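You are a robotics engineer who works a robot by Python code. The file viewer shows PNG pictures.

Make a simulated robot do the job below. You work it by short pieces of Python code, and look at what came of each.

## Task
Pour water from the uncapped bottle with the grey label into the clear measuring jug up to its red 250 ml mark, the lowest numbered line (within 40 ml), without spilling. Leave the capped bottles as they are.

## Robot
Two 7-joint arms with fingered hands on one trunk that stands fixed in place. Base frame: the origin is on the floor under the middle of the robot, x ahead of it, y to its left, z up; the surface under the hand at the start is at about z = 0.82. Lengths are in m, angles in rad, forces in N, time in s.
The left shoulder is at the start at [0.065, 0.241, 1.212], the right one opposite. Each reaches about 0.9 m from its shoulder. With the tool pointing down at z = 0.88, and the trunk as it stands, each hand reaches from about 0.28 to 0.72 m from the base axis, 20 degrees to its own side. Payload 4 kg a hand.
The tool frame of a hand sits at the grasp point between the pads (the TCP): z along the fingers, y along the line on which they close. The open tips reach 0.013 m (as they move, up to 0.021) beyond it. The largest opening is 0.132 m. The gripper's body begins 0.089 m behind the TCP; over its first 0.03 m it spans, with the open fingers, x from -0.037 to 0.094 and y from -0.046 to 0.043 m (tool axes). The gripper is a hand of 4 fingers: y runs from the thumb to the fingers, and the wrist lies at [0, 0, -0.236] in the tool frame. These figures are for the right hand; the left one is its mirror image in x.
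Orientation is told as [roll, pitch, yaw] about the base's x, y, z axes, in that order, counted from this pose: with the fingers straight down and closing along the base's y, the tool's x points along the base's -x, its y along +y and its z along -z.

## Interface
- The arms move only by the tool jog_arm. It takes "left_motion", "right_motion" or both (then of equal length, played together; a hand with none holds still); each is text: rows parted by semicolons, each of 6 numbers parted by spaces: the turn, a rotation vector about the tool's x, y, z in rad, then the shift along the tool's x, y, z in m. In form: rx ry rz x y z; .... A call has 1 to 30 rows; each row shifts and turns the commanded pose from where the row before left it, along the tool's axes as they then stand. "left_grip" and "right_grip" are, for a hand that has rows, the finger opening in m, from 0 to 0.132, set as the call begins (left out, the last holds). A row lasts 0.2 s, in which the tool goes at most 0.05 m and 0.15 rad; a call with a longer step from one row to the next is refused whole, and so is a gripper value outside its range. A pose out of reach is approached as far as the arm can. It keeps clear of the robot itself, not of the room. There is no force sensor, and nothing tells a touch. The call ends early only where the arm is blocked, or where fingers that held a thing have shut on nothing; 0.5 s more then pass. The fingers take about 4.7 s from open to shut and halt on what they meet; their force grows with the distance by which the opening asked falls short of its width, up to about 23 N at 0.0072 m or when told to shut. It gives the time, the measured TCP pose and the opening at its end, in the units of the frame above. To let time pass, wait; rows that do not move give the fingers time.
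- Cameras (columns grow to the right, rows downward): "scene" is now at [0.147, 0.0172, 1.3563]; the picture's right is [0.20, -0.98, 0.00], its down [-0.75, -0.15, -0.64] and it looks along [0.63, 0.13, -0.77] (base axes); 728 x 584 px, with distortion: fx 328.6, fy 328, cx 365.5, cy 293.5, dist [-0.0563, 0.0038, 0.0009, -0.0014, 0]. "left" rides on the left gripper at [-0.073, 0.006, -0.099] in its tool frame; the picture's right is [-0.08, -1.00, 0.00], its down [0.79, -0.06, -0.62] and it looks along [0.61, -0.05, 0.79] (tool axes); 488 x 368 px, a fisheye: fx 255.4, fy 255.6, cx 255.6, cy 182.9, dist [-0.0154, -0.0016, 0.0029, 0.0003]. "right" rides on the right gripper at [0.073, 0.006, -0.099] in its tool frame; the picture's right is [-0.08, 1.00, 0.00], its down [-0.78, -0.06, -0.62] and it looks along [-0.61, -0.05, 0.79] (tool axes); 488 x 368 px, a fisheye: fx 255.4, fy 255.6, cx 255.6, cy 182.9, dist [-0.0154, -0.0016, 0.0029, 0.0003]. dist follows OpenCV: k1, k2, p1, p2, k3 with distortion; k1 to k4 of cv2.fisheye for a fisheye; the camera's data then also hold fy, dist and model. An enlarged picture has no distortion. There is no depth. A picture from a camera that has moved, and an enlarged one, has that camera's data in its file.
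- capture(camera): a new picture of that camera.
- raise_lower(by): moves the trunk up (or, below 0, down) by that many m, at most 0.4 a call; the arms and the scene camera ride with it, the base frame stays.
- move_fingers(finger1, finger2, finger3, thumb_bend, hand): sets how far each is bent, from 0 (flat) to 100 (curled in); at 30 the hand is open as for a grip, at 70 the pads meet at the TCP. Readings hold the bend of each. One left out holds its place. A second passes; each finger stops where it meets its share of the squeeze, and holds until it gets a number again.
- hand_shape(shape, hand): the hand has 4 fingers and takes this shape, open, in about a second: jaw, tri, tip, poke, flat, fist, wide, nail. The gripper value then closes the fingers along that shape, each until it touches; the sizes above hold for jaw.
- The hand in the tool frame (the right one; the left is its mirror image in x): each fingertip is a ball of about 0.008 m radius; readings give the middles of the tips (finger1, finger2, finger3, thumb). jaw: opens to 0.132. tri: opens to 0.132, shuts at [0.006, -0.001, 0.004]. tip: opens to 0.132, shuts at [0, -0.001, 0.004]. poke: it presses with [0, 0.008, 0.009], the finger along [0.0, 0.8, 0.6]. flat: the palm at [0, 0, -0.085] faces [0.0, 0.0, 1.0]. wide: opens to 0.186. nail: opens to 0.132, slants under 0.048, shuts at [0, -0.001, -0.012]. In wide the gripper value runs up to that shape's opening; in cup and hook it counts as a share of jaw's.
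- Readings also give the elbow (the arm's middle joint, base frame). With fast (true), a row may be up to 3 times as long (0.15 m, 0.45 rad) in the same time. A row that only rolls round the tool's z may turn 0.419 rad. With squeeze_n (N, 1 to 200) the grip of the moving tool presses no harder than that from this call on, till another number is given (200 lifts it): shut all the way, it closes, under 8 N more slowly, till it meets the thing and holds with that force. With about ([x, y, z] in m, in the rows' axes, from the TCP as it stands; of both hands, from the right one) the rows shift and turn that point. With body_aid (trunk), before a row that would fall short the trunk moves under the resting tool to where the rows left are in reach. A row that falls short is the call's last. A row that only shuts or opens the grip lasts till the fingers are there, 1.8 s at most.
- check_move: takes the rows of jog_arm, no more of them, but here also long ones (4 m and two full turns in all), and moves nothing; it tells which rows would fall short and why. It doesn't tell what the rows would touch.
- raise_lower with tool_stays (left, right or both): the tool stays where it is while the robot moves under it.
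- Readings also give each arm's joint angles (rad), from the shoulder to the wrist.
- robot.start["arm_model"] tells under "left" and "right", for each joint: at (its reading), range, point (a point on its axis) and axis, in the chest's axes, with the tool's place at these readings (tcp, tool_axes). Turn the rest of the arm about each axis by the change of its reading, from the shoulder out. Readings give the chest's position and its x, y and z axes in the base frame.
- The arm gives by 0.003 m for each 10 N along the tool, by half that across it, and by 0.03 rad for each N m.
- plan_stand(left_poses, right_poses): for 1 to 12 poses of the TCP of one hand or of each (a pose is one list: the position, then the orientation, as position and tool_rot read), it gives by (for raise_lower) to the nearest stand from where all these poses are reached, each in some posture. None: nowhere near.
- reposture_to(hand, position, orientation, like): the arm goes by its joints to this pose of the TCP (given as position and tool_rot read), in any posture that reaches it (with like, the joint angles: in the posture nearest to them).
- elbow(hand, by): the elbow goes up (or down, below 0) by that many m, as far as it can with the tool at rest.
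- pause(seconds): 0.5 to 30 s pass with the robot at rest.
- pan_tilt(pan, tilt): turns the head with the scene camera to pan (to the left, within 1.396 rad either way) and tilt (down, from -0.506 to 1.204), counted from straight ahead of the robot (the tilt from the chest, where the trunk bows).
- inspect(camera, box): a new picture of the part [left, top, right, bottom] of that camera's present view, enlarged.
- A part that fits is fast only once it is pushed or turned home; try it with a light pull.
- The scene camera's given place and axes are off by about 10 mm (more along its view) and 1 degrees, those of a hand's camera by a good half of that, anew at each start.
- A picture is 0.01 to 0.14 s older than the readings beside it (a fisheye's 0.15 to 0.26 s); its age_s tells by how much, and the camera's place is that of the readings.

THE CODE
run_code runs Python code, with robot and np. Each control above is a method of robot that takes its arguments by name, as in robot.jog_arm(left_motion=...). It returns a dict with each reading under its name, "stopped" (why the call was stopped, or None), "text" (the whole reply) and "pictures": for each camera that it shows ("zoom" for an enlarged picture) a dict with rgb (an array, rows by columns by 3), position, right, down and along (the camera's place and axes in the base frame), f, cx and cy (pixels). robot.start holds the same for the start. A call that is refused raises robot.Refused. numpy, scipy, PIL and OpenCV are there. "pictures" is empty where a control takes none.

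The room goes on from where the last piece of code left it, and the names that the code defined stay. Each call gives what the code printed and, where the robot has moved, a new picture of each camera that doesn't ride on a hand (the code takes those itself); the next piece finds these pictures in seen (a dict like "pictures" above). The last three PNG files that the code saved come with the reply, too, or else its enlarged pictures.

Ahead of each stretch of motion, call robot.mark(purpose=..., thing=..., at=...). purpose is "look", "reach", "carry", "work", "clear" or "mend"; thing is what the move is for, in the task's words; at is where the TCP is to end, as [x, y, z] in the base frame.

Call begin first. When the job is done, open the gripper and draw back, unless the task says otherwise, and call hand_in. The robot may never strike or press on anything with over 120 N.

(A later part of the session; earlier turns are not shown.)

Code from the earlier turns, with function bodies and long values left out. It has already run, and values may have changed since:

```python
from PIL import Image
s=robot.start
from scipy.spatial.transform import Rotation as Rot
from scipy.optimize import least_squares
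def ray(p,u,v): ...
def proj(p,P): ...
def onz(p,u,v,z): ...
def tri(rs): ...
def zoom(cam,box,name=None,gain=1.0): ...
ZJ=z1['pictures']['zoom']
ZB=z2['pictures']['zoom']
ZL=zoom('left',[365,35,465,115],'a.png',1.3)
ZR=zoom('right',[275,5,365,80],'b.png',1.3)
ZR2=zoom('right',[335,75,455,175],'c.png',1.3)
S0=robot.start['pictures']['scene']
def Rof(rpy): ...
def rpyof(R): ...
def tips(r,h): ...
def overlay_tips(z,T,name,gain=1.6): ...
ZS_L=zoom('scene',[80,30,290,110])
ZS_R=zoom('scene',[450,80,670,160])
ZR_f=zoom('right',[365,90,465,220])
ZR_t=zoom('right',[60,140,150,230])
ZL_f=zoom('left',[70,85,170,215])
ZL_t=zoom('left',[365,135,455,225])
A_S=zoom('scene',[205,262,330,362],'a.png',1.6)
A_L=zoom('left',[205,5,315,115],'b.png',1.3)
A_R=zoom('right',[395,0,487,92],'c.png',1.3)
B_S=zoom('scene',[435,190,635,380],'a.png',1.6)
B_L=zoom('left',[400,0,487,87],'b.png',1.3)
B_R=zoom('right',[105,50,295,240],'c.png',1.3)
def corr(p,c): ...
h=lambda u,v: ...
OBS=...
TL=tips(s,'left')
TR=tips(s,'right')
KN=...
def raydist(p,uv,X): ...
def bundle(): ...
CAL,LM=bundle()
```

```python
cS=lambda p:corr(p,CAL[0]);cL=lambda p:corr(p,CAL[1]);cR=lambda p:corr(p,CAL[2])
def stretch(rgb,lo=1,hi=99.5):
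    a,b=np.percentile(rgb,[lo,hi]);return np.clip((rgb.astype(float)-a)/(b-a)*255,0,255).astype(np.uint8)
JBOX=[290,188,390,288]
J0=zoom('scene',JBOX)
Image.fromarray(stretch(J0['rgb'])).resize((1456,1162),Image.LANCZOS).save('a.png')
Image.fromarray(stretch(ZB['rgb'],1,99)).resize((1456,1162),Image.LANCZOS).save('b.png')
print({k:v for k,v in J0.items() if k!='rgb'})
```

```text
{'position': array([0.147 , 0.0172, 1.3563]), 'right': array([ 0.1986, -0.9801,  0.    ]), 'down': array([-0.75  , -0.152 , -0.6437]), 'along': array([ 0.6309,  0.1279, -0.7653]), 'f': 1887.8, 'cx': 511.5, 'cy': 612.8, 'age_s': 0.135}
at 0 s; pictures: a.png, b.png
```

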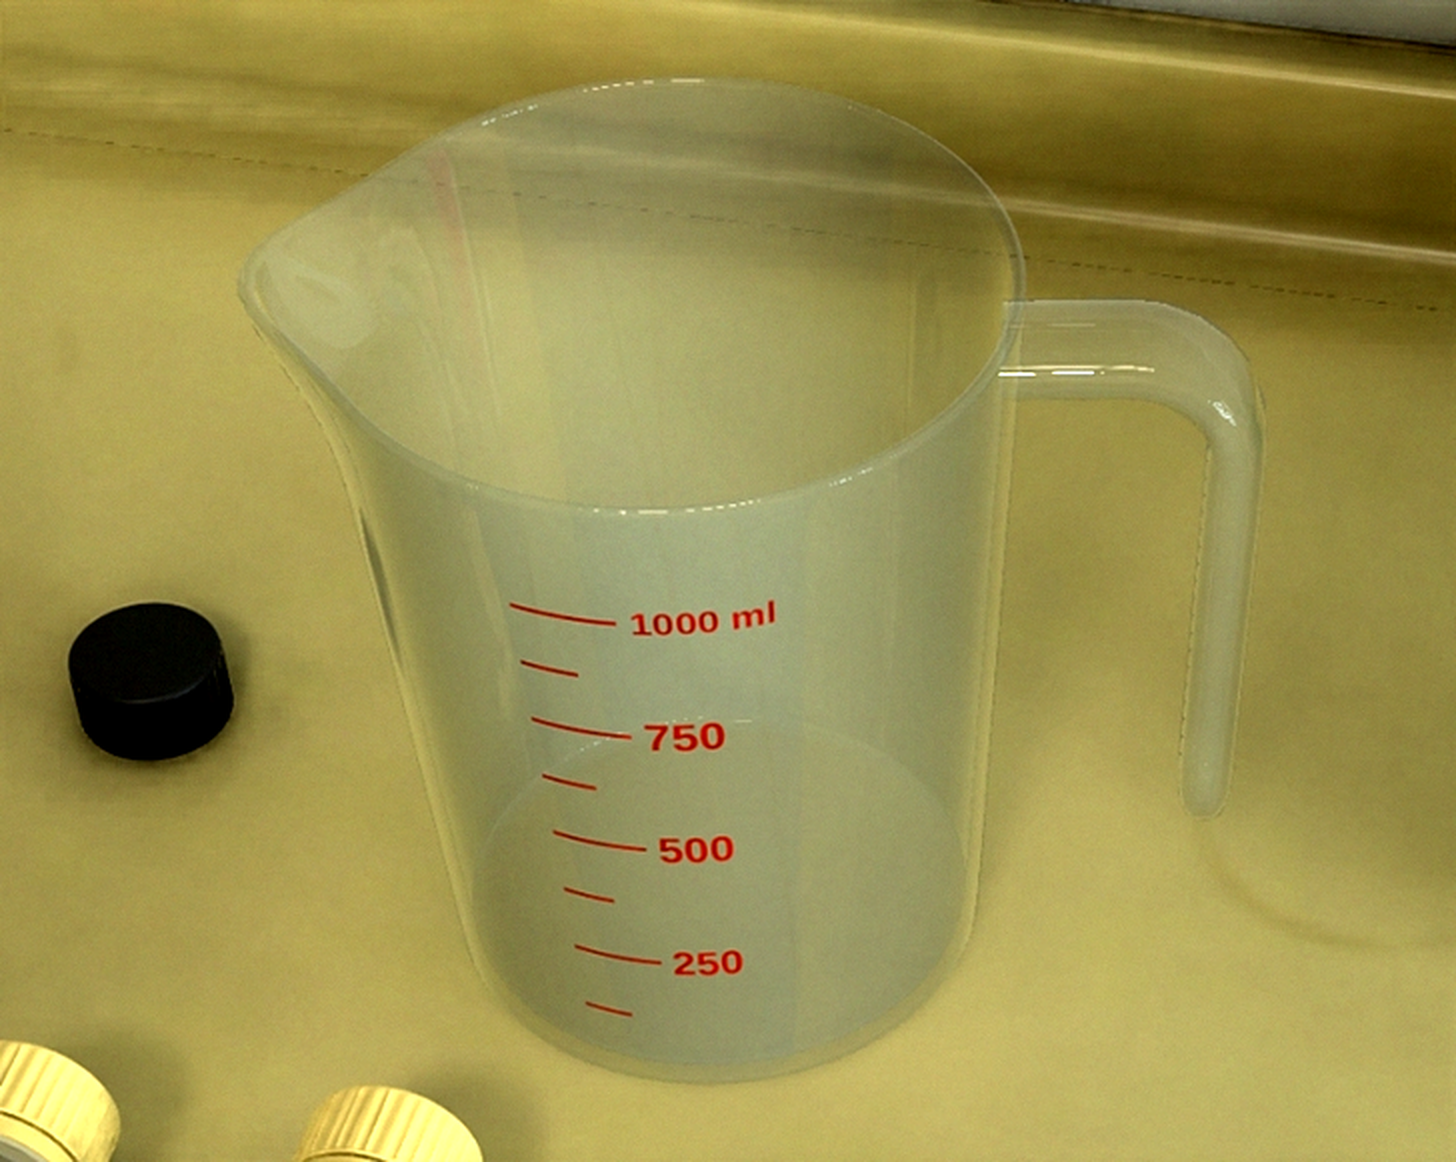

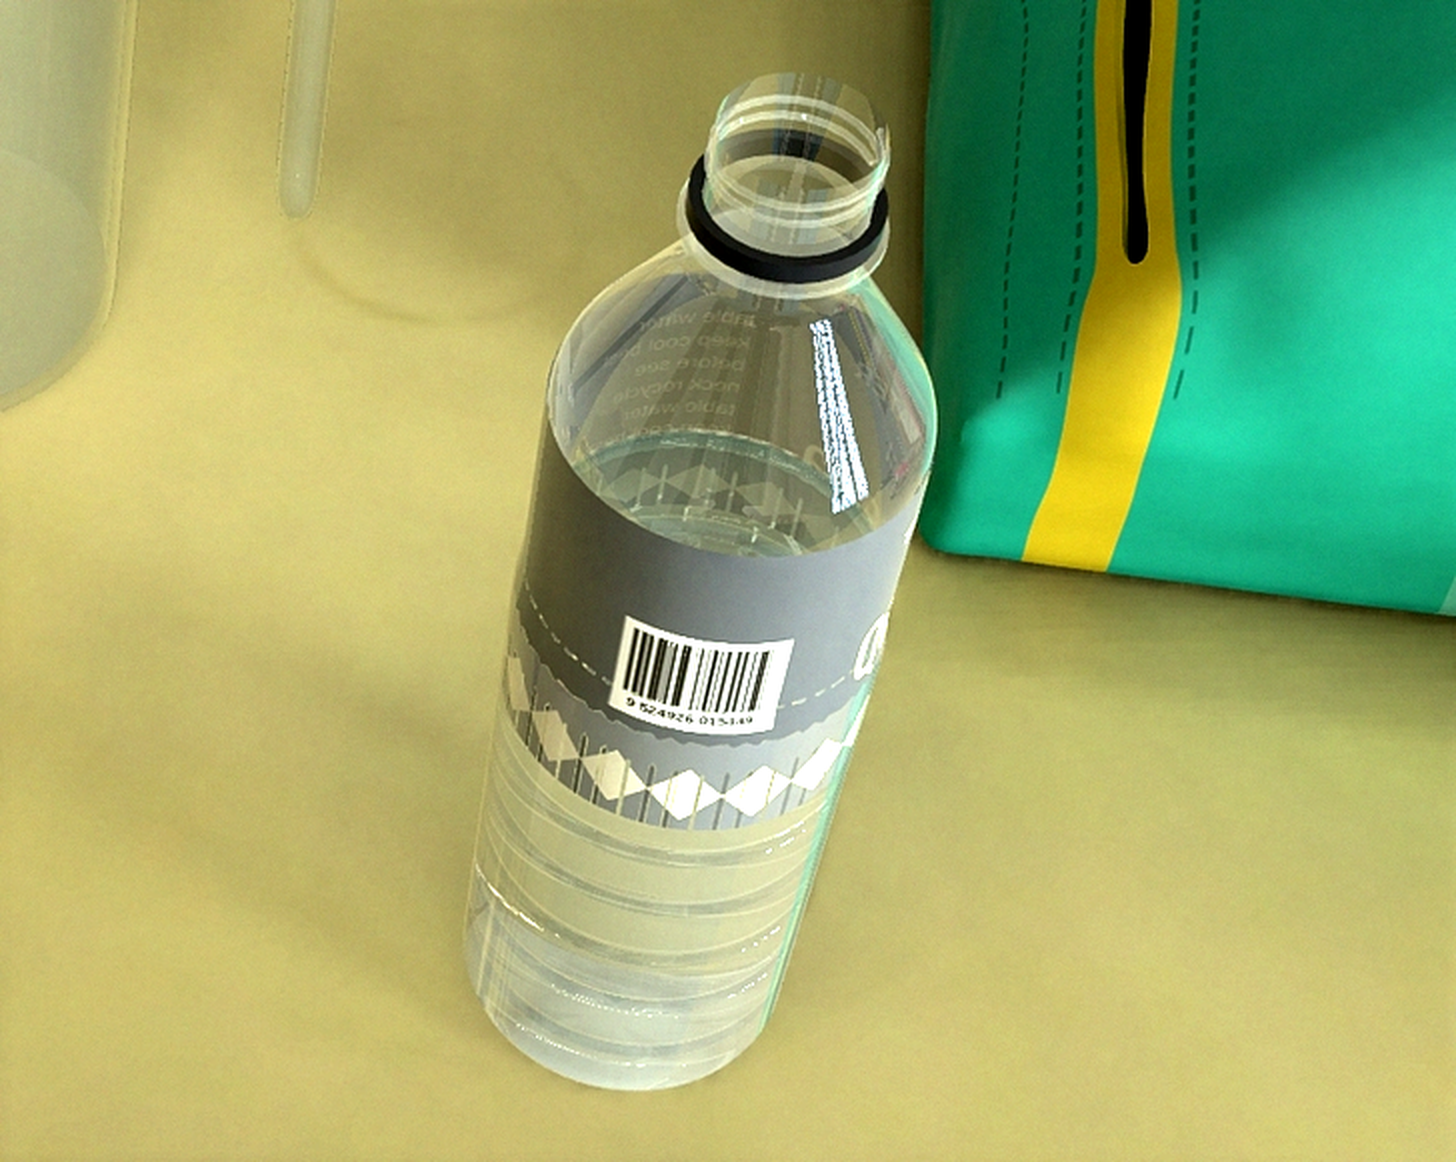

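```python
def circ_res(p,pts,cx,cy,z,r): return [np.hypot(*(onz(p,*q,z)[:2]-[cx,cy]))-r for q in pts]
def fitc(p,pts,z):
    P=np.array([onz(p,*q,z) for q in pts]);m=P.mean(0)
    o=least_squares(lambda x:circ_res(p,pts,x[0],x[1],z,x[2]),[m[0]+0.01,m[1],0.04]);return o.x,np.abs(o.fun).max()
H=lambda L:[h(*q) for q in L]
rim=H([(690,77),(850,98),(950,150),(1010,220),(1026,280),(1000,370),(940,435),(850,485),(740,512),(640,517),(540,508),(580,86)])
base=H([(715,1083),(620,1072),(540,1040),(490,990),(830,1065),(920,1015),(968,950)])
floor=H([(700,718),(600,735),(540,768),(490,830),(800,728),(900,770),(950,825),(720,1063),(850,1040),(560,1030)])
for z in (0.82,0.825,0.83): print('base',z,fitc(cS(J0),base,z),'floor',fitc(cS(J0),floor,z+.003))
for z in (0.96,0.965,0.97,0.975,0.98): print('rim',z,fitc(cS(J0),rim,z))
labtop=H([(552,425),(575,475),(630,520),(700,549),(770,557),(850,541),(905,505)])
labbot=H([(497,722),(540,768),(600,805),(660,825),(720,830),(790,818),(830,797)])
water=H([(590,460),(640,436),(700,428),(770,438),(820,458)])
bbase=H([(640,1090),(560,1075),(500,1033),(710,1077),(755,1045)])
mouth=H([(795,72),(745,83),(716,115),(850,84),(885,120),(888,160),(710,150)])
bx,by=LM['ring'][:2]
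for n,pts in (('labtop',labtop),('labbot',labbot),('water',water),('bbase',bbase),('mouth',mouth)):
    o=least_squares(lambda x:circ_res(cS(ZB),pts,bx,by,x[0],x[1]),[0.95,0.03]);print(n,o.x,np.abs(o.fun).max())
for r in (0.030,0.031,0.032): print(r,least_squares(lambda x:circ_res(cS(ZB),water,bx,by,x[0],r),[0.95]).x)
def sil(p,uv,cx,cy):
    o,d=ray(p,*uv);n=np.cross(d,[0,0,1]);n/=np.linalg.norm(n)
    t=((np.array([cx,cy])-o[:2])@d[:2])/(d[:2]@d[:2]);return round((o-[cx,cy,0])@n,4),round(o[2]+t*d[2],4)
for q in H([(548,390),(936,440),(528,540),(900,590),(497,700),(850,750),(466,915),(790,960),(620,282),(895,312),(706,160),(888,170)]): print(q,sil(cS(ZB),q,bx,by))
for z in (0.82,0.825): print('cap',fitc(cS(J0),H([(152,760),(100,748),(78,722),(205,746),(232,708)]),z))
```

```text
base 0.82 (array([0.6574, 0.1929, 0.0512]), np.float64(0.0004132976204580044)) floor (array([0.6564, 0.1941, 0.0486]), np.float64(0.0015665269182225244))
base 0.825 (array([0.6527, 0.1913, 0.0507]), np.float64(0.00040938200719976836)) floor (array([0.6516, 0.1925, 0.0481]), np.float64(0.0015516007279129315))
base 0.83 (array([0.6479, 0.1897, 0.0502]), np.float64(0.0004054663943159481)) floor (array([0.6468, 0.1909, 0.0476]), np.float64(0.0015366745383370156))
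rim 0.96 (array([0.662 , 0.1955, 0.0616]), np.float64(0.00086628380616003))
rim 0.965 (array([0.6555, 0.1933, 0.0608]), np.float64(0.0008551133894265026))
rim 0.97 (array([0.6489, 0.1911, 0.06  ]), np.float64(0.0008439429726110267))
rim 0.975 (array([0.6423, 0.1889, 0.0592]), np.float64(0.0008327725558416946))
rim 0.98 (array([0.6358, 0.1867, 0.0584]), np.float64(0.0008216021391120668))
labtop [0.9008 0.0644] 0.017187197178239536
labbot [0.9292 0.0372] 0.0004521908509899919
water [0.9603 0.0263] 0.0013987617503379499
bbase [1.3478 0.3393] 1.3422596367718143e-13
mouth [1.0516 0.0133] 0.001032940535220149
0.03 [0.9558]
0.031 [0.9546]
0.032 [0.9534]
(273.75, 194.75) (np.float64(-0.031), np.float64(0.9911))
(467.75, 219.75) (np.float64(0.0301), np.float64(0.9978))
(263.75, 269.75) (np.float64(-0.0306), np.float64(0.9536))
(449.75, 294.75) (np.float64(0.0315), np.float64(0.9614))
(248.25, 349.75) (np.float64(-0.0319), np.float64(0.9081))
(424.75, 374.75) (np.float64(0.0312), np.float64(0.9165))
(232.75, 457.25) (np.float64(-0.0318), np.float64(0.8366))
(394.75, 479.75) (np.float64(0.0318), np.float64(0.8479))
(309.75, 140.75) (np.float64(-0.0225), np.float64(1.0168))
(447.25, 155.75) (np.float64(0.019), np.float64(1.0215))
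(352.75, 79.75) (np.float64(-0.013), np.float64(1.0438))
(443.75, 84.75) (np.float64(0.0128), np.float64(1.0485))
cap (array([0.6848, 0.3209, 0.0158]), np.float64(0.00046161206506458233))
cap (array([0.6797, 0.3181, 0.0157]), np.float64(0.00045723874614444007))
at 0 s; pictures: none, as the robot has not moved
```

```python
for n,pts,r in (('labtop',labtop,.0315),('labbot',labbot,.0315),('bbase',bbase,.031)):
    o=least_squares(lambda x:circ_res(cS(ZB),pts,bx,by,x[0],r),[1.0]);print(n,o.x,np.abs(o.fun).max())
# bottle interior, s measured from base
ZT=0.823;HB=1.0516-ZT
prof_s=np.array([0.002,0.012,0.10,0.168,0.176,0.205,0.21,HB]);prof_r=np.array([0.024,0.0305,0.0308,0.031,0.029,0.012,0.011,0.011])
ss=np.linspace(0.002,HB,500);rr=np.interp(ss,prof_s,prof_r)
def Vret(th,head=0):
    # volume below the lip at tilt th
    d=((HB-ss)*np.cos(th)-0.011*np.sin(th)+head)/np.sin(th)
    q=np.clip(d/rr,-1,1);A=rr**2*(np.pi-np.arccos(q)+q*np.sqrt(1-q*q));return np.trapezoid(A,ss)*1e6
print('full',np.trapezoid(np.pi*rr**2,ss)*1e6,'V0',np.trapezoid(np.pi*rr**2*(ss<0.954-ZT),ss)*1e6)
print([(a,round(Vret(np.radians(a)))) for a in (60,70,74,76,78,80,82,84,86,88,89,90,91,92,93,94,96)])
AM=s['arm_model']['right'];Q0=np.array(AM['at']);RNG=np.array(AM['range'])
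CH=np.array(s['chest position']);CA=np.array(s['chest axes']).T
def fk(q,AM=AM,CH=CH,CA=CA):
    R=np.eye(3);t=np.zeros(3);pts=[]
    for i in range(7):
        a=np.array(AM['axis'][i]);a=a/np.linalg.norm(a);p=np.array(AM['point'][i]);pts.append(R@p+t)
        Ri=Rot.from_rotvec(a*(q[i]-AM['at'][i])).as_matrix();t=t+R@(p-Ri@p);R=R@Ri
    return CH+CA@(R@np.array(AM['tcp'])+t),CA@R@np.array(AM['tool_axes']).T,CH+np.array(pts)@CA.T
print(fk(Q0))
def ik(P,R,q0,w=0.02):
    def f(q):
        p,r,_=fk(q);return np.r_[(p-P)*10,Rot.from_matrix(r@R.T).as_rotvec()*2,(q-q0)*w]
    o=least_squares(f,np.clip(q0,RNG[:,0]+.031,RNG[:,1]-.031),bounds=(RNG[:,0]+.03,RNG[:,1]-.03));return o.x,np.linalg.norm(o.fun[:6])
def Rgrasp(psi,tilt=0,pitch=0):
    z=np.array([np.cos(psi),np.sin(psi),0]);x=np.array([0,0,1.]);R=np.stack([x,np.cross(z,x),z],1)
    return R@Rot.from_rotvec([0,0,-tilt]).as_matrix()@Rot.from_rotvec([0,-pitch,0]).as_matrix()
rs=np.random.RandomState(0)
for psi in (20,35,50):
    P=np.array([bx,by,0.935]);R=Rgrasp(np.radians(psi))
    print('psi',psi,rpyof(R))
    for k in range(7):
        q,e=ik(P,R,Q0 if k==0 else rs.uniform(RNG[:,0],RNG[:,1]))
        if e<0.01: print(k,q.round(2),fk(q)[2][3])
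```

```text
labtop [0.994] 0.0007978278247192834
labbot [0.9197] 0.002670102564522235
bbase [0.8308] 0.0007533192005826986
full 559.3868699354335 V0 376.3962209708774
[(60, 543), (70, 510), (74, 483), (76, 464), (78, 438), (80, 401), (82, 356), (84, 305), (86, 252), (88, 200), (89, 174), (90, 149), (91, 124), (92, 101), (93, 80), (94, 61), (96, 33)]
(array([ 0.5102, -0.0855,  1.2185]), array([[-1.    ,  0.0004,  0.    ],
       [ 0.0004,  1.    ,  0.0001],
       [-0.    ,  0.0001, -1.    ]]), array([[ 0.0641, -0.1698,  1.2119],
       [ 0.0641, -0.2408,  1.2119],
       [ 0.109 , -0.2453,  1.3044],
       [ 0.2378, -0.2405,  1.5095],
       [ 0.3323, -0.193 ,  1.5112],
       [ 0.5102, -0.0856,  1.4548],
       [ 0.5103, -0.0856,  1.3998]]))
solution.py:74: UserWarning: Gimbal lock detected. Setting third angle to zero since it is not possible to uniquely determine all angles.
psi 20 [2.7925 1.5708 0.    ]
0 [ 1.02  0.51  1.22  2.11 -0.84  1.44  0.21] [ 0.3146 -0.3825  1.0225]
1 [ 0.93  0.53  1.31  2.11 -0.87  1.38  0.16] [ 0.2975 -0.3888  1.0061]
4 [ 1.63 -0.02  0.52  2.11  2.83 -1.92 -2.22] [ 0.407  -0.2203  1.1849]
6 [ 1.31  0.35  0.89  2.11  2.46 -1.67 -2.69] [ 0.3719 -0.3375  1.091 ]
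psi 35 [2.5307 1.5708 0.    ]
0 [ 1.63  0.22  0.51  2.12  2.44 -1.62 -2.29] [ 0.4025 -0.2999  1.1858]
2 [ 1.18  0.63  1.08  2.12  2.21 -1.16 -2.72] [ 0.3221 -0.4209  1.0716]
4 [ 0.76  0.71  1.57  2.12 -0.97  0.86  0.17] [ 0.2439 -0.4419  0.9975]
psi 50 [2.2689 1.5708 0.    ]
0 [ 1.72  0.28  0.4   2.05  2.16 -1.39 -2.11] [ 0.3982 -0.3249  1.2121]
3 [ 1.76  0.16  0.3   2.05 -0.92  1.51  1.11] [ 0.4054 -0.2853  1.2278]
4 [ 0.3   0.67  2.24  2.05  2.65 -0.13  2.66] [ 0.15   -0.4359  0.9413]
5 [ 0.33  0.69  2.19  2.05  2.46 -0.15  2.86] [ 0.1569 -0.4407  0.9471]
6 [ 1.39  0.67  0.9   2.05 -1.15  0.94  0.76] [ 0.3355 -0.4348  1.1258]
at 0 s; pictures: none, as the robot has not moved
```

```python
import warnings;warnings.filterwarnings('ignore')
def onplane(p,uv,P0,n):
    o,d=ray(p,*uv);return o+d*((P0-o)@n)/(d@n)
Pr=np.array(s['right_position']);Rr=Rof(s['right_tool_rot'])
for uv,x in (((84,330),.0226),((118,264),.032),((197,137),.033),((571,339),0),((613,276),.010),((639,147),.012)):
    print(uv,Rr.T@(onplane(cS(ZS_R),uv,Pr+Rr[:,0]*x,Rr[:,0])-Pr))
print('handle tip',tri([ray(cS(ZJ),561,400),ray(cR(ZR2),57,277)]))
print('handle knee',tri([ray(cS(J0),*h(1215,370)),ray(cR(ZR2),100,343)]))
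print('handle top', [onz(cS(J0),*h(*q),0.957) for q in ((1030,300),(1160,302),(1030,372),(1155,370))])
print('spout',onz(cS(J0),*h(240,285),0.967))
rimL=H([(45,211),(100,232),(140,290),(157,380),(148,480),(110,565),(50,640),(5,668)])
for z in (0.96,0.965,0.97,0.975): 
    c=fitc(cS(J0),rim,z)[0];print(z,np.round(circ_res(cL(B_L),rimL,c[0],c[1],z,c[2]),4))
print('table front',[onz(cS(S0),*q,ZT) for q in ((0,350),(360,447),(727,496))])
print('back',[onz(cS(S0),*q,ZT) for q in ((250,195),(420,213))])
for psi,back,zz in ((35,.09,.935),(40,.09,.935),(40,.11,.95),(45,.09,.935)):
    R=Rgrasp(np.radians(psi));P=np.array([bx,by,zz])-back*R[:,2]
    q,e=ik(P,R,np.array([0.7,0.7,1.5,2.2,-0.97,0.86,0.17]))
    print(psi,back,P,q.round(2),e,fk(q)[2][3],fk(q)[2][5])
    for t in np.linspace(0,1,11):
        p,r,pts=fk(Q0+(q-Q0)*t);T=p+np.array(s['right_fingertips'])@r.T
        print('  ',round(t,1),p,r[:,2],'f3',T[2],'th',T[3])
```

```text
(84, 330) [0.0226 0.0731 0.0038]
(118, 264) [ 0.032   0.0694 -0.0189]
(197, 137) [ 0.033   0.0583 -0.0509]
(571, 339) [ 0.     -0.0748  0.0025]
(613, 276) [ 0.01   -0.0701 -0.0187]
(639, 147) [ 0.012  -0.0563 -0.0498]
handle tip (array([0.6601, 0.0989, 0.8587]), [np.float64(0.00019475124720668005), np.float64(0.00019475124720673008)])
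handle knee (array([0.6649, 0.0994, 0.9527]), [np.float64(0.002676207149013764), np.float64(0.0026762071490137496)])
handle top [array([0.6746, 0.135 , 0.957 ]), array([0.6786, 0.1133, 0.957 ]), array([0.6553, 0.1309, 0.957 ]), array([0.6601, 0.1107, 0.957 ])]
spout [0.6378 0.2616 0.967 ]
0.96 [-0.0118 -0.0086 -0.004   0.0017  0.0081  0.0094  0.0103  0.0095]
0.965 [-0.0066 -0.0053 -0.003   0.0002  0.0043  0.0041  0.004   0.0033]
0.97 [-0.0013 -0.0015 -0.0014 -0.0008  0.001  -0.001  -0.0022 -0.0028]
0.975 [ 0.0043  0.0027  0.0009 -0.001  -0.0019 -0.0058 -0.0084 -0.0089]
table front [array([0.2964, 0.7797, 0.823 ]), array([0.2853, 0.0616, 0.823 ]), array([ 0.3146, -0.4852,  0.823 ])]
back [array([0.8719, 0.5119, 0.823 ]), array([0.8857, 0.0335, 0.823 ])]
35 0.09 [ 0.4173 -0.0508  0.935 ] [ 0.65  0.91  1.49  2.31 -1.16  0.92  0.22] 9.610269238618537e-05 [ 0.1936 -0.4926  1.0156] [ 0.2237 -0.1863  0.935 ]
   0.0 [ 0.5102 -0.0855  1.2185] [ 0.      0.0001 -1.    ] f3 [ 0.5326 -0.0114  1.2134] th [ 0.5101 -0.1609  1.2149]
   0.1 [ 0.523  -0.0554  1.1237] [-0.0428  0.1405 -0.9891] f3 [0.5485 0.0177 1.1278] th [ 0.5192 -0.1295  1.1097]
   0.2 [ 0.5147 -0.0187  1.0421] [-0.0823  0.3084 -0.9476] f3 [0.546  0.0508 1.0566] th [ 0.5045 -0.0889  1.0163]
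   0.3 [0.4929 0.0203 0.9801] [-0.1059  0.4902 -0.8651] f3 [0.5329 0.0822 1.0043] th [ 0.473  -0.0423  0.9429]
   0.4 [0.4664 0.0562 0.9402] [-0.0959  0.6661 -0.7397] f3 [0.5172 0.1058 0.9714] th [0.4342 0.0058 0.8942]
   0.5 [0.4431 0.0828 0.9207] [-0.0361  0.813  -0.5811] f3 [0.505  0.1156 0.954 ] th [0.3979 0.0493 0.8704]
   0.6 [0.4282 0.0946 0.9162] [ 0.0811  0.9086 -0.4096] f3 [0.4988 0.1071 0.9456] th [0.3718 0.0817 0.8677]
   0.7 [0.4224 0.0873 0.92  ] [ 0.2495  0.9355 -0.25  ] f3 [0.4968 0.0783 0.9399] th [0.3596 0.097  0.8792]
   0.8 [0.4226 0.0595 0.926 ] [ 0.4485  0.8851 -0.1238] f3 [0.494  0.03   0.9325] th [0.3603 0.0911 0.8975]
   0.9 [0.423  0.0121 0.931 ] [ 0.6485  0.7601 -0.0413] f3 [ 0.4846 -0.0342  0.9227] th [0.3686 0.0625 0.9169]
   1.0 [ 0.4173 -0.0508  0.935 ] [ 0.8191  0.5736 -0.    ] f3 [ 0.464  -0.1086  0.9127] th [0.377  0.013  0.9351]
40 0.09 [ 0.4221 -0.057   0.935 ] [ 0.7   0.97  1.49  2.29 -1.22  0.8   0.34] 0.00020384423728137603 [ 0.1922 -0.507   1.0347] [ 0.241  -0.2089  0.935 ]
   0.0 [ 0.5102 -0.0855  1.2185] [ 0.      0.0001 -1.    ] f3 [ 0.5326 -0.0114  1.2134] th [ 0.5101 -0.1609  1.2149]
   0.1 [ 0.5231 -0.0593  1.1269] [-0.0437  0.1351 -0.9898] f3 [0.5495 0.0135 1.1305] th [ 0.5183 -0.1335  1.1134]
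   0.2 [ 0.5166 -0.0268  1.0474] [-0.0824  0.2967 -0.9514] f3 [0.5495 0.0422 1.0607] th [ 0.5046 -0.0971  1.0227]
   0.3 [0.4976 0.0083 0.9859] [-0.1048  0.4724 -0.8751] f3 [0.5395 0.0696 1.0082] th [ 0.4755 -0.0546  0.9505]
   0.4 [0.4739 0.0406 0.9448] [-0.0953  0.6443 -0.7588] f3 [0.5266 0.0899 0.9733] th [ 0.4395 -0.0104  0.9011]
   0.5 [0.4527 0.0646 0.9227] [-0.0394  0.7909 -0.6106] f3 [0.5161 0.0975 0.9529] th [0.4055 0.03   0.875 ]
   0.6 [0.4385 0.0751 0.915 ] [ 0.0693  0.8913 -0.448 ] f3 [0.5101 0.0885 0.9414] th [0.3804 0.0606 0.8691]
   0.7 [0.4319 0.0683 0.9162] [ 0.2253  0.9294 -0.2922] f3 [0.5071 0.0611 0.9336] th [0.3675 0.0756 0.8775]
   0.8 [0.4302 0.0428 0.9212] [ 0.4107  0.8973 -0.1615] f3 [0.5029 0.0161 0.9261] th [0.3659 0.0713 0.8939]
   0.9 [ 0.4287 -0.0003  0.9274] [ 0.5996  0.7976 -0.0648] f3 [ 0.4928 -0.0429  0.9184] th [0.371  0.0465 0.9138]
   1.0 [ 0.4221 -0.057   0.935 ] [ 0.7661  0.6427 -0.0001] f3 [ 0.4737 -0.1105  0.9127] th [0.3764 0.003  0.9351]
40 0.11 [ 0.4068 -0.0699  0.95  ] [ 0.69  1.04  1.49  2.36 -1.23  0.8   0.33] 0.00020280770560537887 [ 0.1799 -0.5209  1.0481] [ 0.2257 -0.2217  0.95  ]
   0.0 [ 0.5102 -0.0855  1.2185] [ 0.      0.0001 -1.    ] f3 [ 0.5326 -0.0114  1.2134] th [ 0.5101 -0.1609  1.2149]
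   0.1 [ 0.5213 -0.0613  1.1253] [-0.0494  0.1367 -0.9893] f3 [0.5477 0.0115 1.1289] th [ 0.5165 -0.1354  1.1117]
   0.2 [ 0.5124 -0.0305  1.0449] [-0.0924  0.2995 -0.9496] f3 [0.5454 0.0385 1.058 ] th [ 0.5003 -0.1007  1.0201]
   0.3 [0.4909 0.0031 0.9833] [-0.1171  0.4764 -0.8714] f3 [0.5329 0.0644 1.0053] th [ 0.4685 -0.0597  0.9479]
   0.4 [0.4649 0.034  0.943 ] [-0.1076  0.649  -0.7531] f3 [0.5178 0.0832 0.9711] th [ 0.4301 -0.0168  0.8994]
   0.5 [0.4418 0.0566 0.9224] [-0.0498  0.7958 -0.6035] f3 [0.5055 0.0894 0.952 ] th [0.3941 0.0222 0.8751]
   0.6 [0.4262 0.0656 0.9169] [ 0.0625  0.8955 -0.4405] f3 [0.4981 0.0789 0.9426] th [0.3676 0.0513 0.8714]
   0.7 [0.4185 0.0573 0.9205] [ 0.2223  0.9321 -0.2859] f3 [0.4939 0.0499 0.9372] th [0.3538 0.0649 0.8824]
   0.8 [0.416  0.0304 0.9285] [ 0.4105  0.8982 -0.1574] f3 [0.4887 0.0037 0.9328] th [0.3516 0.0592 0.9018]
   0.9 [ 0.4137 -0.0133  0.9382] [ 0.6004  0.7972 -0.0632] f3 [ 0.4779 -0.056   0.9289] th [0.3561 0.0335 0.9249]
   1.0 [ 0.4068 -0.0699  0.95  ] [ 0.7661  0.6427 -0.0001] f3 [ 0.4583 -0.1234  0.9277] th [ 0.3611 -0.0098  0.9501]
45 0.09 [ 0.4274 -0.0628  0.935 ] [ 0.75  1.02  1.49  2.25 -1.32  0.68  0.49] 0.00038473552697788823 [ 0.1919 -0.5178  1.0518] [ 0.2602 -0.2298  0.935 ]
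   0.0 [ 0.5102 -0.0855  1.2185] [ 0.      0.0001 -1.    ] f3 [ 0.5326 -0.0114  1.2134] th [ 0.5101 -0.1609  1.2149]
   0.1 [ 0.5241 -0.0637  1.1303] [-0.0405  0.1266 -0.9911] f3 [0.5516 0.0088 1.1333] th [ 0.5183 -0.1378  1.1175]
   0.2 [ 0.5203 -0.0354  1.0529] [-0.0749  0.2799 -0.9571] f3 [0.555  0.0329 1.0648] th [ 0.5066 -0.1059  1.0296]
   0.3 [ 0.5049 -0.0044  0.9916] [-0.0937  0.4487 -0.8887] f3 [0.5487 0.0562 1.0119] th [ 0.4807 -0.0676  0.9582]
   0.4 [0.4845 0.0246 0.949 ] [-0.0836  0.6164 -0.783 ] f3 [0.539  0.0733 0.975 ] th [ 0.4481 -0.027   0.9077]
   0.5 [0.4656 0.0462 0.9241] [-0.032   0.7628 -0.6458] f3 [0.5303 0.0789 0.9516] th [0.4167 0.0107 0.879 ]
   0.6 [0.4519 0.0557 0.9134] [ 0.067   0.8682 -0.4916] f3 [0.5244 0.0694 0.9373] th [0.3925 0.0397 0.8697]
   0.7 [0.4443 0.0495 0.9122] [ 0.2088  0.9176 -0.3381] f3 [0.5201 0.0435 0.9276] th [0.3787 0.0547 0.8752]
   0.8 [0.4404 0.0263 0.9165] [ 0.3777  0.9038 -0.2012] f3 [0.5139 0.0021 0.9201] th [0.3744 0.052  0.8902]
   0.9 [ 0.4361 -0.0124  0.924 ] [ 0.5514  0.8295 -0.0889] f3 [ 0.5025 -0.0513  0.9145] th [0.3756 0.0308 0.9107]
   1.0 [ 0.4274 -0.0628  0.935 ] [ 0.7072  0.707  -0.0001] f3 [ 0.4834 -0.1116  0.9127] th [ 0.3767 -0.007   0.9351]
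at 0 s; pictures: none, as the robot has not moved
```

```python
JC=np.array([0.6505,0.1915]);JZ=0.969;JR=0.0602
def handpts(op=0.132):
    P=[];k=(0.132-op)/2
    for x in (-0.023,0,0.023):
        for y,z,r in ((0.074-k,0.005+k*0.24,.009),(0.070-k*.75,-0.019+k*.2,.011),(0.058-k*.4,-0.051+k*.1,.013),(0.035,-0.09,.015)): P.append((x,y,z,r))
    for y,z,r in ((-0.076+k,0.004+k*.24,.010),(-0.070+k*.75,-0.019+k*.2,.012),(-0.057+k*.4,-0.05+k*.1,.015),(-0.033,-0.09,.016)): P.append((0,y,z,r))
    for x in (-0.025,0.02,0.05,0.082):
        for y in (-0.034,0,0.032): P.append((x,y,-0.102,.013))
    for z in (-0.14,-0.19,-0.236): P.append((0,0,z,.05))
    return np.array(P)
HP=handpts()
def cyl(W,c,r,z0,z1):
    a=np.hypot(W[:,0]-c[0],W[:,1]-c[1])-r;b=np.maximum(z0-W[:,2],W[:,2]-z1)
    return np.hypot(np.maximum(a,0),np.maximum(b,0))+np.minimum(np.maximum(a,b),0)
LW=np.array(s['left_position'])+(HP[:,:3]*[-1,1,1])@Rof(s['left_tool_rot']).T
def clear(p,r):
    W=p+HP[:,:3]@r.T
    db=min((cyl(W,(bx,by),.032,.82,1.01)-HP[:,3]).min(),(cyl(W,(bx,by),.017,.82,1.052)-HP[:,3]).min())
    dl=(np.linalg.norm(W[:,None]-LW[None],axis=2)-HP[:,3][:,None]-HP[:,3][None]).min()
    return db,dl
PSI=np.radians(35);RG=Rgrasp(PSI);PG=np.array([bx,by,0.926])+0.010*RG[:,2]
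out=[]
for psi in (25,35):
  for back in (0.10,0.14,0.18):
    for side in (0,0.05,0.1):
      for zz in (1.02,1.08,1.14,1.2):
        R=Rgrasp(np.radians(psi));P=np.array([bx,by,zz])-back*RG[:,2]+side*RG[:,1]
        q,e=ik(P,R,np.array([0.9,0.7,1.5,2.2,-0.8,0.8,0.17]))
        tr=[fk(Q0+(q-Q0)*t) for t in np.linspace(0,1,16)]
        c=np.array([clear(a,b) for a,b,_ in tr]).min(0);ps=np.array([a for a,_,_ in tr])
        out.append((psi,back,side,zz,c.round(3),round(np.linalg.norm(np.diff(ps,axis=0),axis=1).sum(),3),round(zz-ps[:,2].min(),3),q.round(2),round(e,3)))
for o in out:
    if o[4][0]>0.02: print(*o)
```

```text
25 0.1 0.05 1.2 [0.025 0.099] 0.437 0.102 [ 1.25  1.2   1.77  2.48 -0.42  0.56  0.16] 0.935
25 0.1 0.1 1.2 [0.036 0.1  ] 0.423 0.073 [ 1.35  1.34  1.77  2.48 -0.16  0.47  0.05] 0.684
25 0.14 0.05 1.2 [0.037 0.142] 0.41 0.117 [ 1.06  1.41  1.93  2.48 -0.91  0.3   0.66] 1.132
25 0.14 0.1 1.2 [0.047 0.133] 0.398 0.087 [ 1.18  1.54  1.92  2.48 -0.55  0.22  0.45] 0.858
25 0.18 0.1 1.2 [0.026 0.194] 0.434 0.129 [ 0.89  1.75  2.12  2.48 -1.76  0.26  1.69] 0.979
35 0.1 0 1.2 [0.037 0.1  ] 0.39 0.098 [ 1.37  1.17  1.69  2.48 -0.35  0.39  0.16] 0.929
35 0.1 0.05 1.2 [0.044 0.109] 0.369 0.079 [ 1.45  1.31  1.68  2.48 -0.21  0.32  0.11] 0.701
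35 0.1 0.1 1.14 [0.026 0.155] 0.405 0.072 [ 1.1   1.37  1.75  2.48 -0.74  0.44  0.41] 0.356
35 0.1 0.1 1.2 [0.048 0.113] 0.381 0.068 [ 1.43  1.41  1.72  2.48 -0.13  0.31  0.06] 0.444
35 0.14 0 1.2 [0.05  0.119] 0.417 0.112 [ 0.97  1.32  2.08  2.48 -0.77  0.11  0.55] 1.132
35 0.14 0.05 1.2 [0.054 0.126] 0.4 0.096 [ 1.02  1.47  2.1   2.48 -0.71  0.07  0.6 ] 0.878
35 0.14 0.1 1.14 [0.028 0.196] 0.393 0.102 [ 1.06  1.52  1.72  2.48 -1.3   0.38  0.95] 0.508
35 0.14 0.1 1.2 [0.057 0.151] 0.366 0.091 [ 1.22  1.57  1.91  2.48 -0.77  0.1   0.7 ] 0.601
35 0.18 0.05 1.14 [0.023 0.2  ] 0.444 0.149 [ 0.99  1.54  1.57  2.48 -1.81  0.57  1.26] 0.875
35 0.18 0.1 1.14 [0.027 0.2  ] 0.436 0.124 [ 0.94  1.67  1.75  2.48 -1.8   0.46  1.43] 0.616
at 0 s; pictures: none, as the robot has not moved
```

```python
def rows_from(poses,P,R):
    rows=[]
    for p,r in poses:
        rows.append(np.r_[Rot.from_matrix(R.T@r).as_rotvec(),R.T@(p-P)]);P,R=p,r
    return np.array(rows)
def txt(rows): return '; '.join(' '.join(f'{v:.6f}' for v in r) for r in rows)
def slerp(Ra,Rb,t): return Ra@Rot.from_rotvec(Rot.from_matrix(Ra.T@Rb).as_rotvec()*t).as_matrix()
def bez(Ps,t):
    Ps=[np.array(p,float) for p in Ps]
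    while len(Ps)>1: Ps=[a+(b-a)*t for a,b in zip(Ps[:-1],Ps[1:])]
    return Ps[0]
print(Rot.from_matrix(Rr.T@RG).as_rotvec())
PRE=PG-0.10*RG[:,2]+[0,0,0.01]
poses=[(bez([Pr,Pr+[-0.03,-0.08,-0.10],PRE-0.08*RG[:,2]+[0,0,0.03],PRE],t),slerp(Rr,RG,t)) for t in np.linspace(0,1,21)[1:]]
poses+=[(PG,RG),(PG+[0,0,0.08],RG),(np.array([0.68,0.04,1.02]),Rgrasp(np.radians(20),np.radians(95)))]
c=robot.check_move(right_motion=txt(rows_from(poses,Pr,Rr)))
print({k:v for k,v in c.items() if k!='pictures'})
```

```text
[-1.8712  0.5883  1.8724]
{'stopped': None, 'text': 'every row is in reach\nright fingertips at the last pose, as now bent (base frame): [[0.674, 0.069, 1.091], [0.682, 0.048, 1.093], [0.69, 0.026, 1.095], [0.686, 0.035, 0.945]]', 'every row is in reach': '', 'right fingertips at the last pose, as now bent (base frame)': [[0.674, 0.069, 1.091], [0.682, 0.048, 1.093], [0.69, 0.026, 1.095], [0.686, 0.035, 0.945]]}
at 0 s; pictures: scene
```

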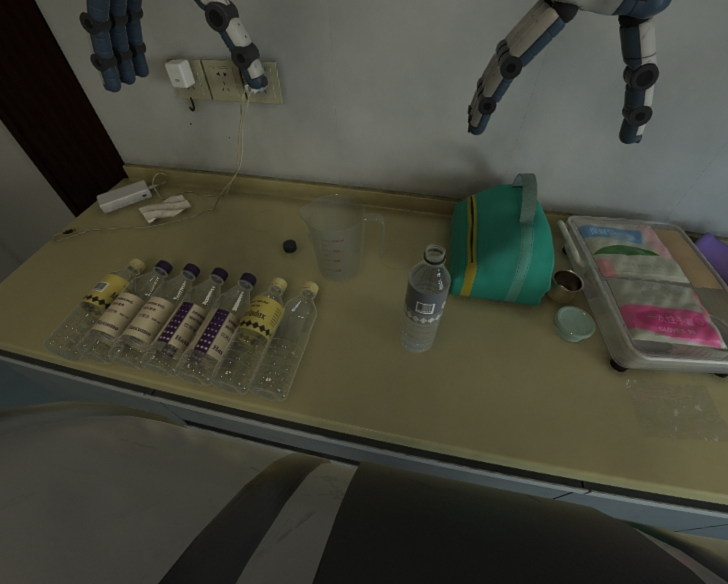

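```python
def sim(poses,q):
    for i,(p,r) in enumerate(poses):
        q,e=ik(p,r,q);print(i,p.round(3),r[:,2].round(2),q.round(2),round(e,3),fk(q)[2][3].round(2),np.round(clear(p,r),3))
    return q
sim(poses[:21],Q0)
base_rows=rows_from(poses[:21],Pr,Rr)
for a in (-2.0,-2.8,2.0):
    print(a,robot.check_move(right_motion=txt(np.vstack([base_rows,[[0,0,a/4,0,0,0]]*4])))['text'])
```

```text
0 [ 0.507 -0.097  1.203] [-0.02  0.1  -1.  ] [ 2.75  0.12  0.5   1.54 -0.22 -1.23 -0.99] 0.0 [ 0.24 -0.27  1.51] [0.145 0.211]
1 [ 0.5   -0.106  1.187] [-0.04  0.19 -0.98] [ 2.75  0.19  0.48  1.62 -0.18 -1.15 -0.95] 0.0 [ 0.24 -0.29  1.51] [0.137 0.22 ]
2 [ 0.493 -0.112  1.17 ] [-0.05  0.29 -0.96] [ 2.75  0.26  0.45  1.7  -0.14 -1.07 -0.92] 0.0 [ 0.24 -0.32  1.5 ] [0.128 0.23 ]
3 [ 0.484 -0.117  1.154] [-0.04  0.38 -0.92] [ 2.75  0.33  0.42  1.79 -0.09 -0.97 -0.89] 0.0 [ 0.23 -0.34  1.49] [0.119 0.239]
4 [ 0.475 -0.121  1.136] [-0.03  0.47 -0.88] [ 2.74  0.41  0.39  1.88 -0.05 -0.87 -0.87] 0.0 [ 0.23 -0.37  1.49] [0.11  0.248]
5 [ 0.466 -0.122  1.119] [-0.01  0.55 -0.84] [ 2.73  0.49  0.37  1.97 -0.01 -0.77 -0.86] 0.0 [ 0.23 -0.39  1.47] [0.101 0.258]
6 [ 0.456 -0.122  1.102] [ 0.02  0.63 -0.78] [ 2.71  0.58  0.35  2.05  0.02 -0.66 -0.86] 0.0 [ 0.23 -0.42  1.46] [0.093 0.268]
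7 [ 0.447 -0.121  1.084] [ 0.06  0.69 -0.72] [ 2.68  0.67  0.33  2.13  0.06 -0.55 -0.87] 0.0 [ 0.23 -0.45  1.44] [0.086 0.278]
8 [ 0.438 -0.119  1.067] [ 0.11  0.75 -0.65] [ 2.63  0.77  0.33  2.21  0.09 -0.43 -0.88] 0.0 [ 0.22 -0.47  1.41] [0.079 0.289]
9 [ 0.429 -0.116  1.051] [ 0.16  0.79 -0.59] [ 2.55  0.89  0.35  2.28  0.11 -0.31 -0.91] 0.0 [ 0.22 -0.5   1.37] [0.074 0.3  ]
10 [ 0.421 -0.111  1.035] [ 0.22  0.83 -0.52] [ 2.44  1.02  0.41  2.34  0.13 -0.2  -0.95] 0.0 [ 0.22 -0.53  1.33] [0.071 0.311]
11 [ 0.414 -0.106  1.02 ] [ 0.29  0.85 -0.45] [ 2.24  1.15  0.54  2.38  0.14 -0.09 -0.99] 0.0 [ 0.21 -0.55  1.28] [0.071 0.323]
12 [ 0.408 -0.1    1.005] [ 0.35  0.86 -0.38] [ 1.86  1.27  0.85  2.42  0.1   0.01 -1.01] 0.001 [ 0.19 -0.56  1.22] [0.073 0.334]
13 [ 0.403 -0.094  0.991] [ 0.42  0.85 -0.31] [ 1.27  1.32  1.36  2.44 -0.13  0.09 -0.84] 0.001 [ 0.17 -0.57  1.17] [0.07  0.346]
14 [ 0.4   -0.087  0.979] [ 0.5   0.83 -0.24] [ 0.79  1.28  1.75  2.44 -0.45  0.17 -0.57] 0.001 [ 0.15 -0.56  1.12] [0.068 0.357]
15 [ 0.399 -0.08   0.967] [ 0.57  0.8  -0.18] [ 0.5   1.21  1.95  2.43 -0.69  0.25 -0.38] 0.001 [ 0.14 -0.55  1.08] [0.069 0.368]
16 [ 0.4   -0.072  0.957] [ 0.63  0.76 -0.12] [ 0.33  1.12  2.04  2.42 -0.85  0.34 -0.26] 0.0 [ 0.12 -0.54  1.05] [0.072 0.379]
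17 [ 0.403 -0.065  0.948] [ 0.7   0.71 -0.08] [ 0.22  1.02  2.09  2.39 -0.97  0.41 -0.16] 0.0 [ 0.11 -0.52  1.02] [0.073 0.379]
18 [ 0.409 -0.058  0.941] [ 0.76  0.65 -0.03] [ 0.14  0.92  2.11  2.35 -1.06  0.49 -0.09] 0.0 [ 0.1  -0.5   0.99] [0.073 0.369]
19 [ 0.417 -0.051  0.936] [0.82 0.57 0.  ] [ 0.09  0.82  2.13  2.31 -1.12  0.56 -0.03] 0.0 [ 0.09 -0.47  0.96] [0.072 0.358]
20 [0.499 0.007 0.926] [0.82 0.57 0.  ] [ 0.34  0.6   2.06  2.07 -0.92  0.54 -0.14] 0.0 [ 0.16 -0.41  0.93] [0.023 0.317]
-2.0 every row is in reach
right fingertips at the last pose, as now bent (base frame): [[0.473, 0.051, 0.983], [0.485, 0.034, 0.993], [0.497, 0.017, 1.003], [0.52, -0.017, 0.858]]
-2.8 every row is in reach
right fingertips at the last pose, as now bent (base frame): [[0.459, 0.072, 0.929], [0.463, 0.066, 0.95], [0.467, 0.06, 0.972], [0.543, -0.049, 0.901]]
2.0 every row is in reach
right fingertips at the last pose, as now bent (base frame): [[0.497, 0.017, 0.849], [0.485, 0.034, 0.858], [0.473, 0.051, 0.868], [0.52, -0.017, 0.994]]
at 0 s; pictures: scene
```

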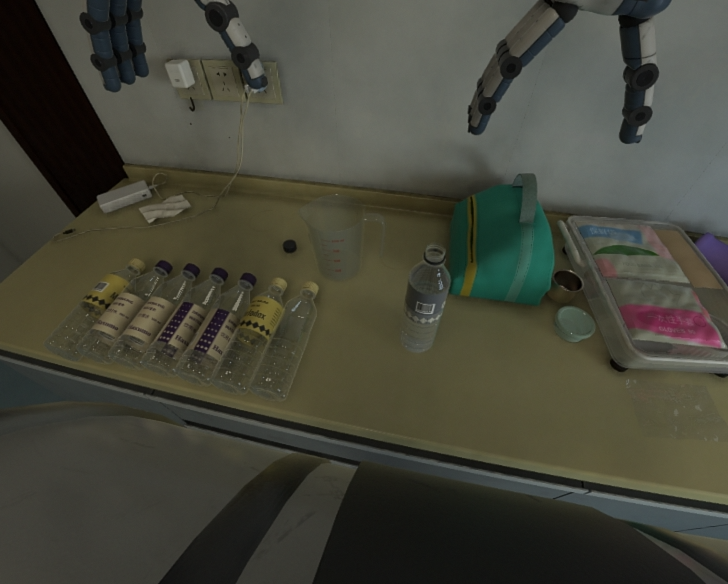

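```python
CMD=[Pr.copy(),Rr.copy()]
def go(poses,**kw):
    global last
    rows=rows_from(poses,*CMD)
    last=robot.jog_arm(right_motion=txt(rows),**kw)
    CMD[0],CMD[1]=poses[-1][0].copy(),poses[-1][1].copy()
    P=np.array(last['right_position']);R=Rof(last['right_tool_rot'])
    print('t',last['time_s'],'stopped',last['stopped'],'pos',P,'err',P-CMD[0],'rot err(tool)',Rot.from_matrix(CMD[1].T@R).as_rotvec(),'open',last['right_opening'])
    print('q',last['right_joint angles'],'elbow',last['right_elbow'],'chest',last['chest position'])
    return last
robot.mark(purpose='reach',thing='uncapped bottle with the grey label',at=PG.tolist())
r=go(poses[:20])
print(r['text'])
R1=robot.capture(camera='right')['pictures']['right']
Image.fromarray(stretch(R1['rgb'])).resize((976,736),Image.LANCZOS).save('a.png')
```

```text
t 4.9 stopped None pos [ 0.417  -0.0518  0.9353] err [-0.0003 -0.001  -0.0007] rot err(tool) [-0.0005  0.0018  0.0002] open 0.1319
q [0.005, 0.778, 2.222, 2.307, -1.112, 0.492, -0.079] elbow [0.0679, -0.4623, 0.9459] chest [0.0439, 0.0003, 1.2135]
time_s: 4.9
left_position: [0.4825, 0.2815, 1.2478]
left_tool_rot: [0.0, 0.0, 0.001]
left_opening: 0.132
left_shape: jaw
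left_bend: [30.0, 30.0, 30.0, 30.0]
left_fingertips: [[-0.0227, 0.0739, 0.0053], [0.0003, 0.074, 0.0046], [0.0227, 0.074, 0.0048], [-0.0005, -0.076, 0.0037]]
left_joint angles: [2.663, 0.738, 0.89, 1.621, 2.269, 1.665, -0.915]
left_elbow: [0.219, 0.4577, 1.435]
right_position: [0.417, -0.0518, 0.9353]
right_tool_rot: [-3.016, 1.569, 0.736]
right_opening: 0.1319
right_shape: jaw
right_bend: [30.0, 30.0, 30.0, 30.0]
right_fingertips: [[0.0226, 0.074, 0.0053], [-0.0005, 0.0736, 0.0052], [-0.0223, 0.0741, 0.0051], [0.0001, -0.0754, 0.0036]]
right_joint angles: [0.005, 0.778, 2.222, 2.307, -1.112, 0.492, -0.079]
right_elbow: [0.0679, -0.4623, 0.9459]
right joints allow a turn about the tool's z of: [3.665, -3.142]
trunk travel left (down, up): [-0.224, 0.127]
chest position: [0.0439, 0.0003, 1.2135]
chest axes: [[0.9983, 0.0, -0.0591], [0.0, 1.0, 0.0001], [0.0591, -0.0001, 0.9983]]
head pan, tilt: [0.201, 0.871]
at 5 s; pictures: scene, a.png
```

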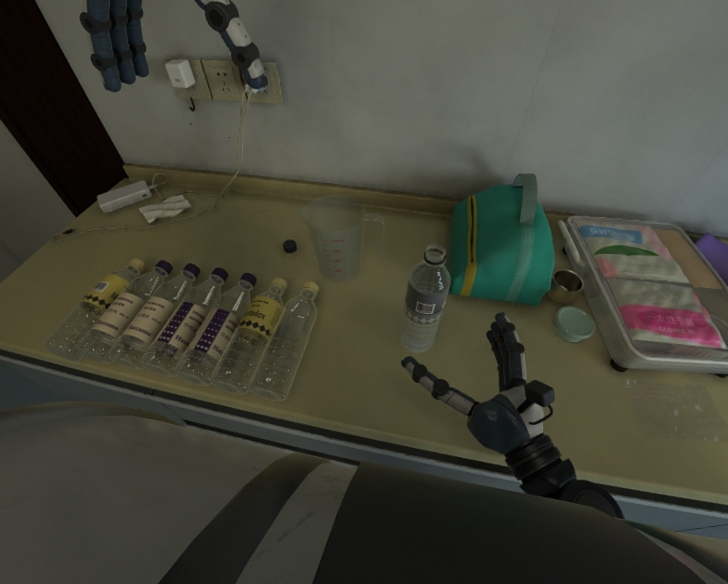

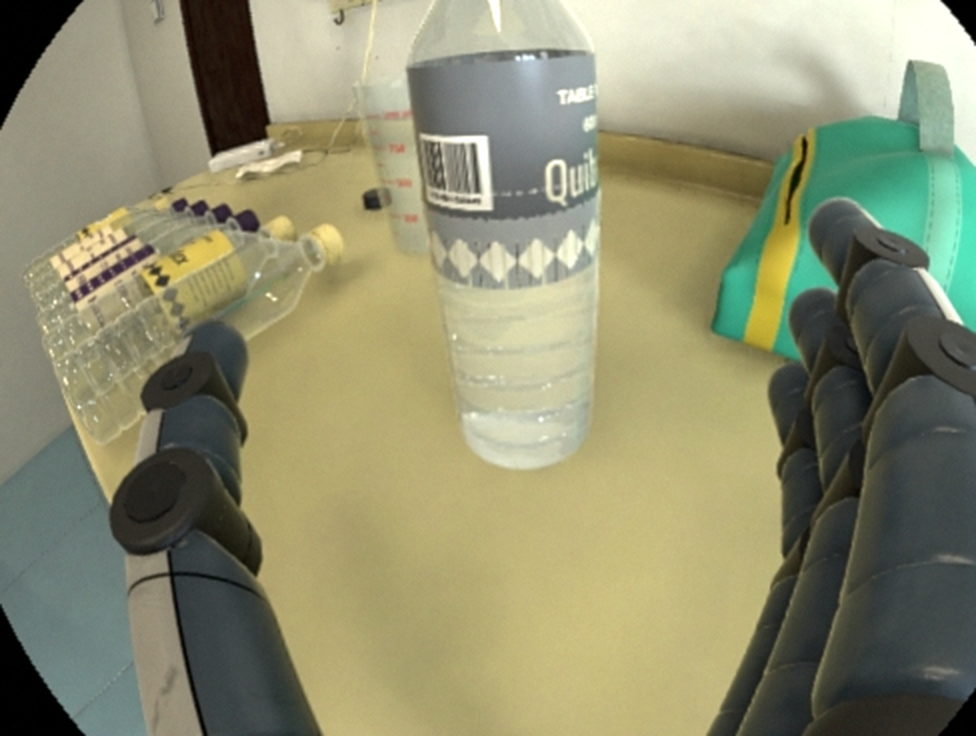

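```python
r1=r
C_R=zoom('right',[170,0,330,160]);Image.fromarray(C_R['rgb']).resize((976,976),Image.LANCZOS).save('a.png')
D_R=zoom('right',[345,20,487,190]);Image.fromarray(D_R['rgb']).resize((976,976),Image.LANCZOS).save('b.png')
C_S=zoom('scene',[390,295,550,430]);_=overlay_tips(cS(C_S),tips(r1,'right'),'c.png')
for q in H([(408,70),(596,60),(428,220),(601,220),(458,400),(595,400)]): print(q,sil(cR(R1),q,bx,by))
```

```text
c.png [480.8205 106.4137]
c.png [459.762  144.0444]
c.png [443.1659 176.4163]
c.png [ 95.1382 292.7959]
(203.75, 34.75) (np.float64(-0.0316), np.float64(0.9865))
(297.75, 29.75) (np.float64(0.0302), np.float64(0.9852))
(213.75, 109.75) (np.float64(-0.0319), np.float64(0.9315))
(300.25, 109.75) (np.float64(0.0314), np.float64(0.9268))
(228.75, 199.75) (np.float64(-0.0321), np.float64(0.8448))
(297.25, 199.75) (np.float64(0.0314), np.float64(0.8391))
at 5 s; pictures: a.png, b.png, c.png
```

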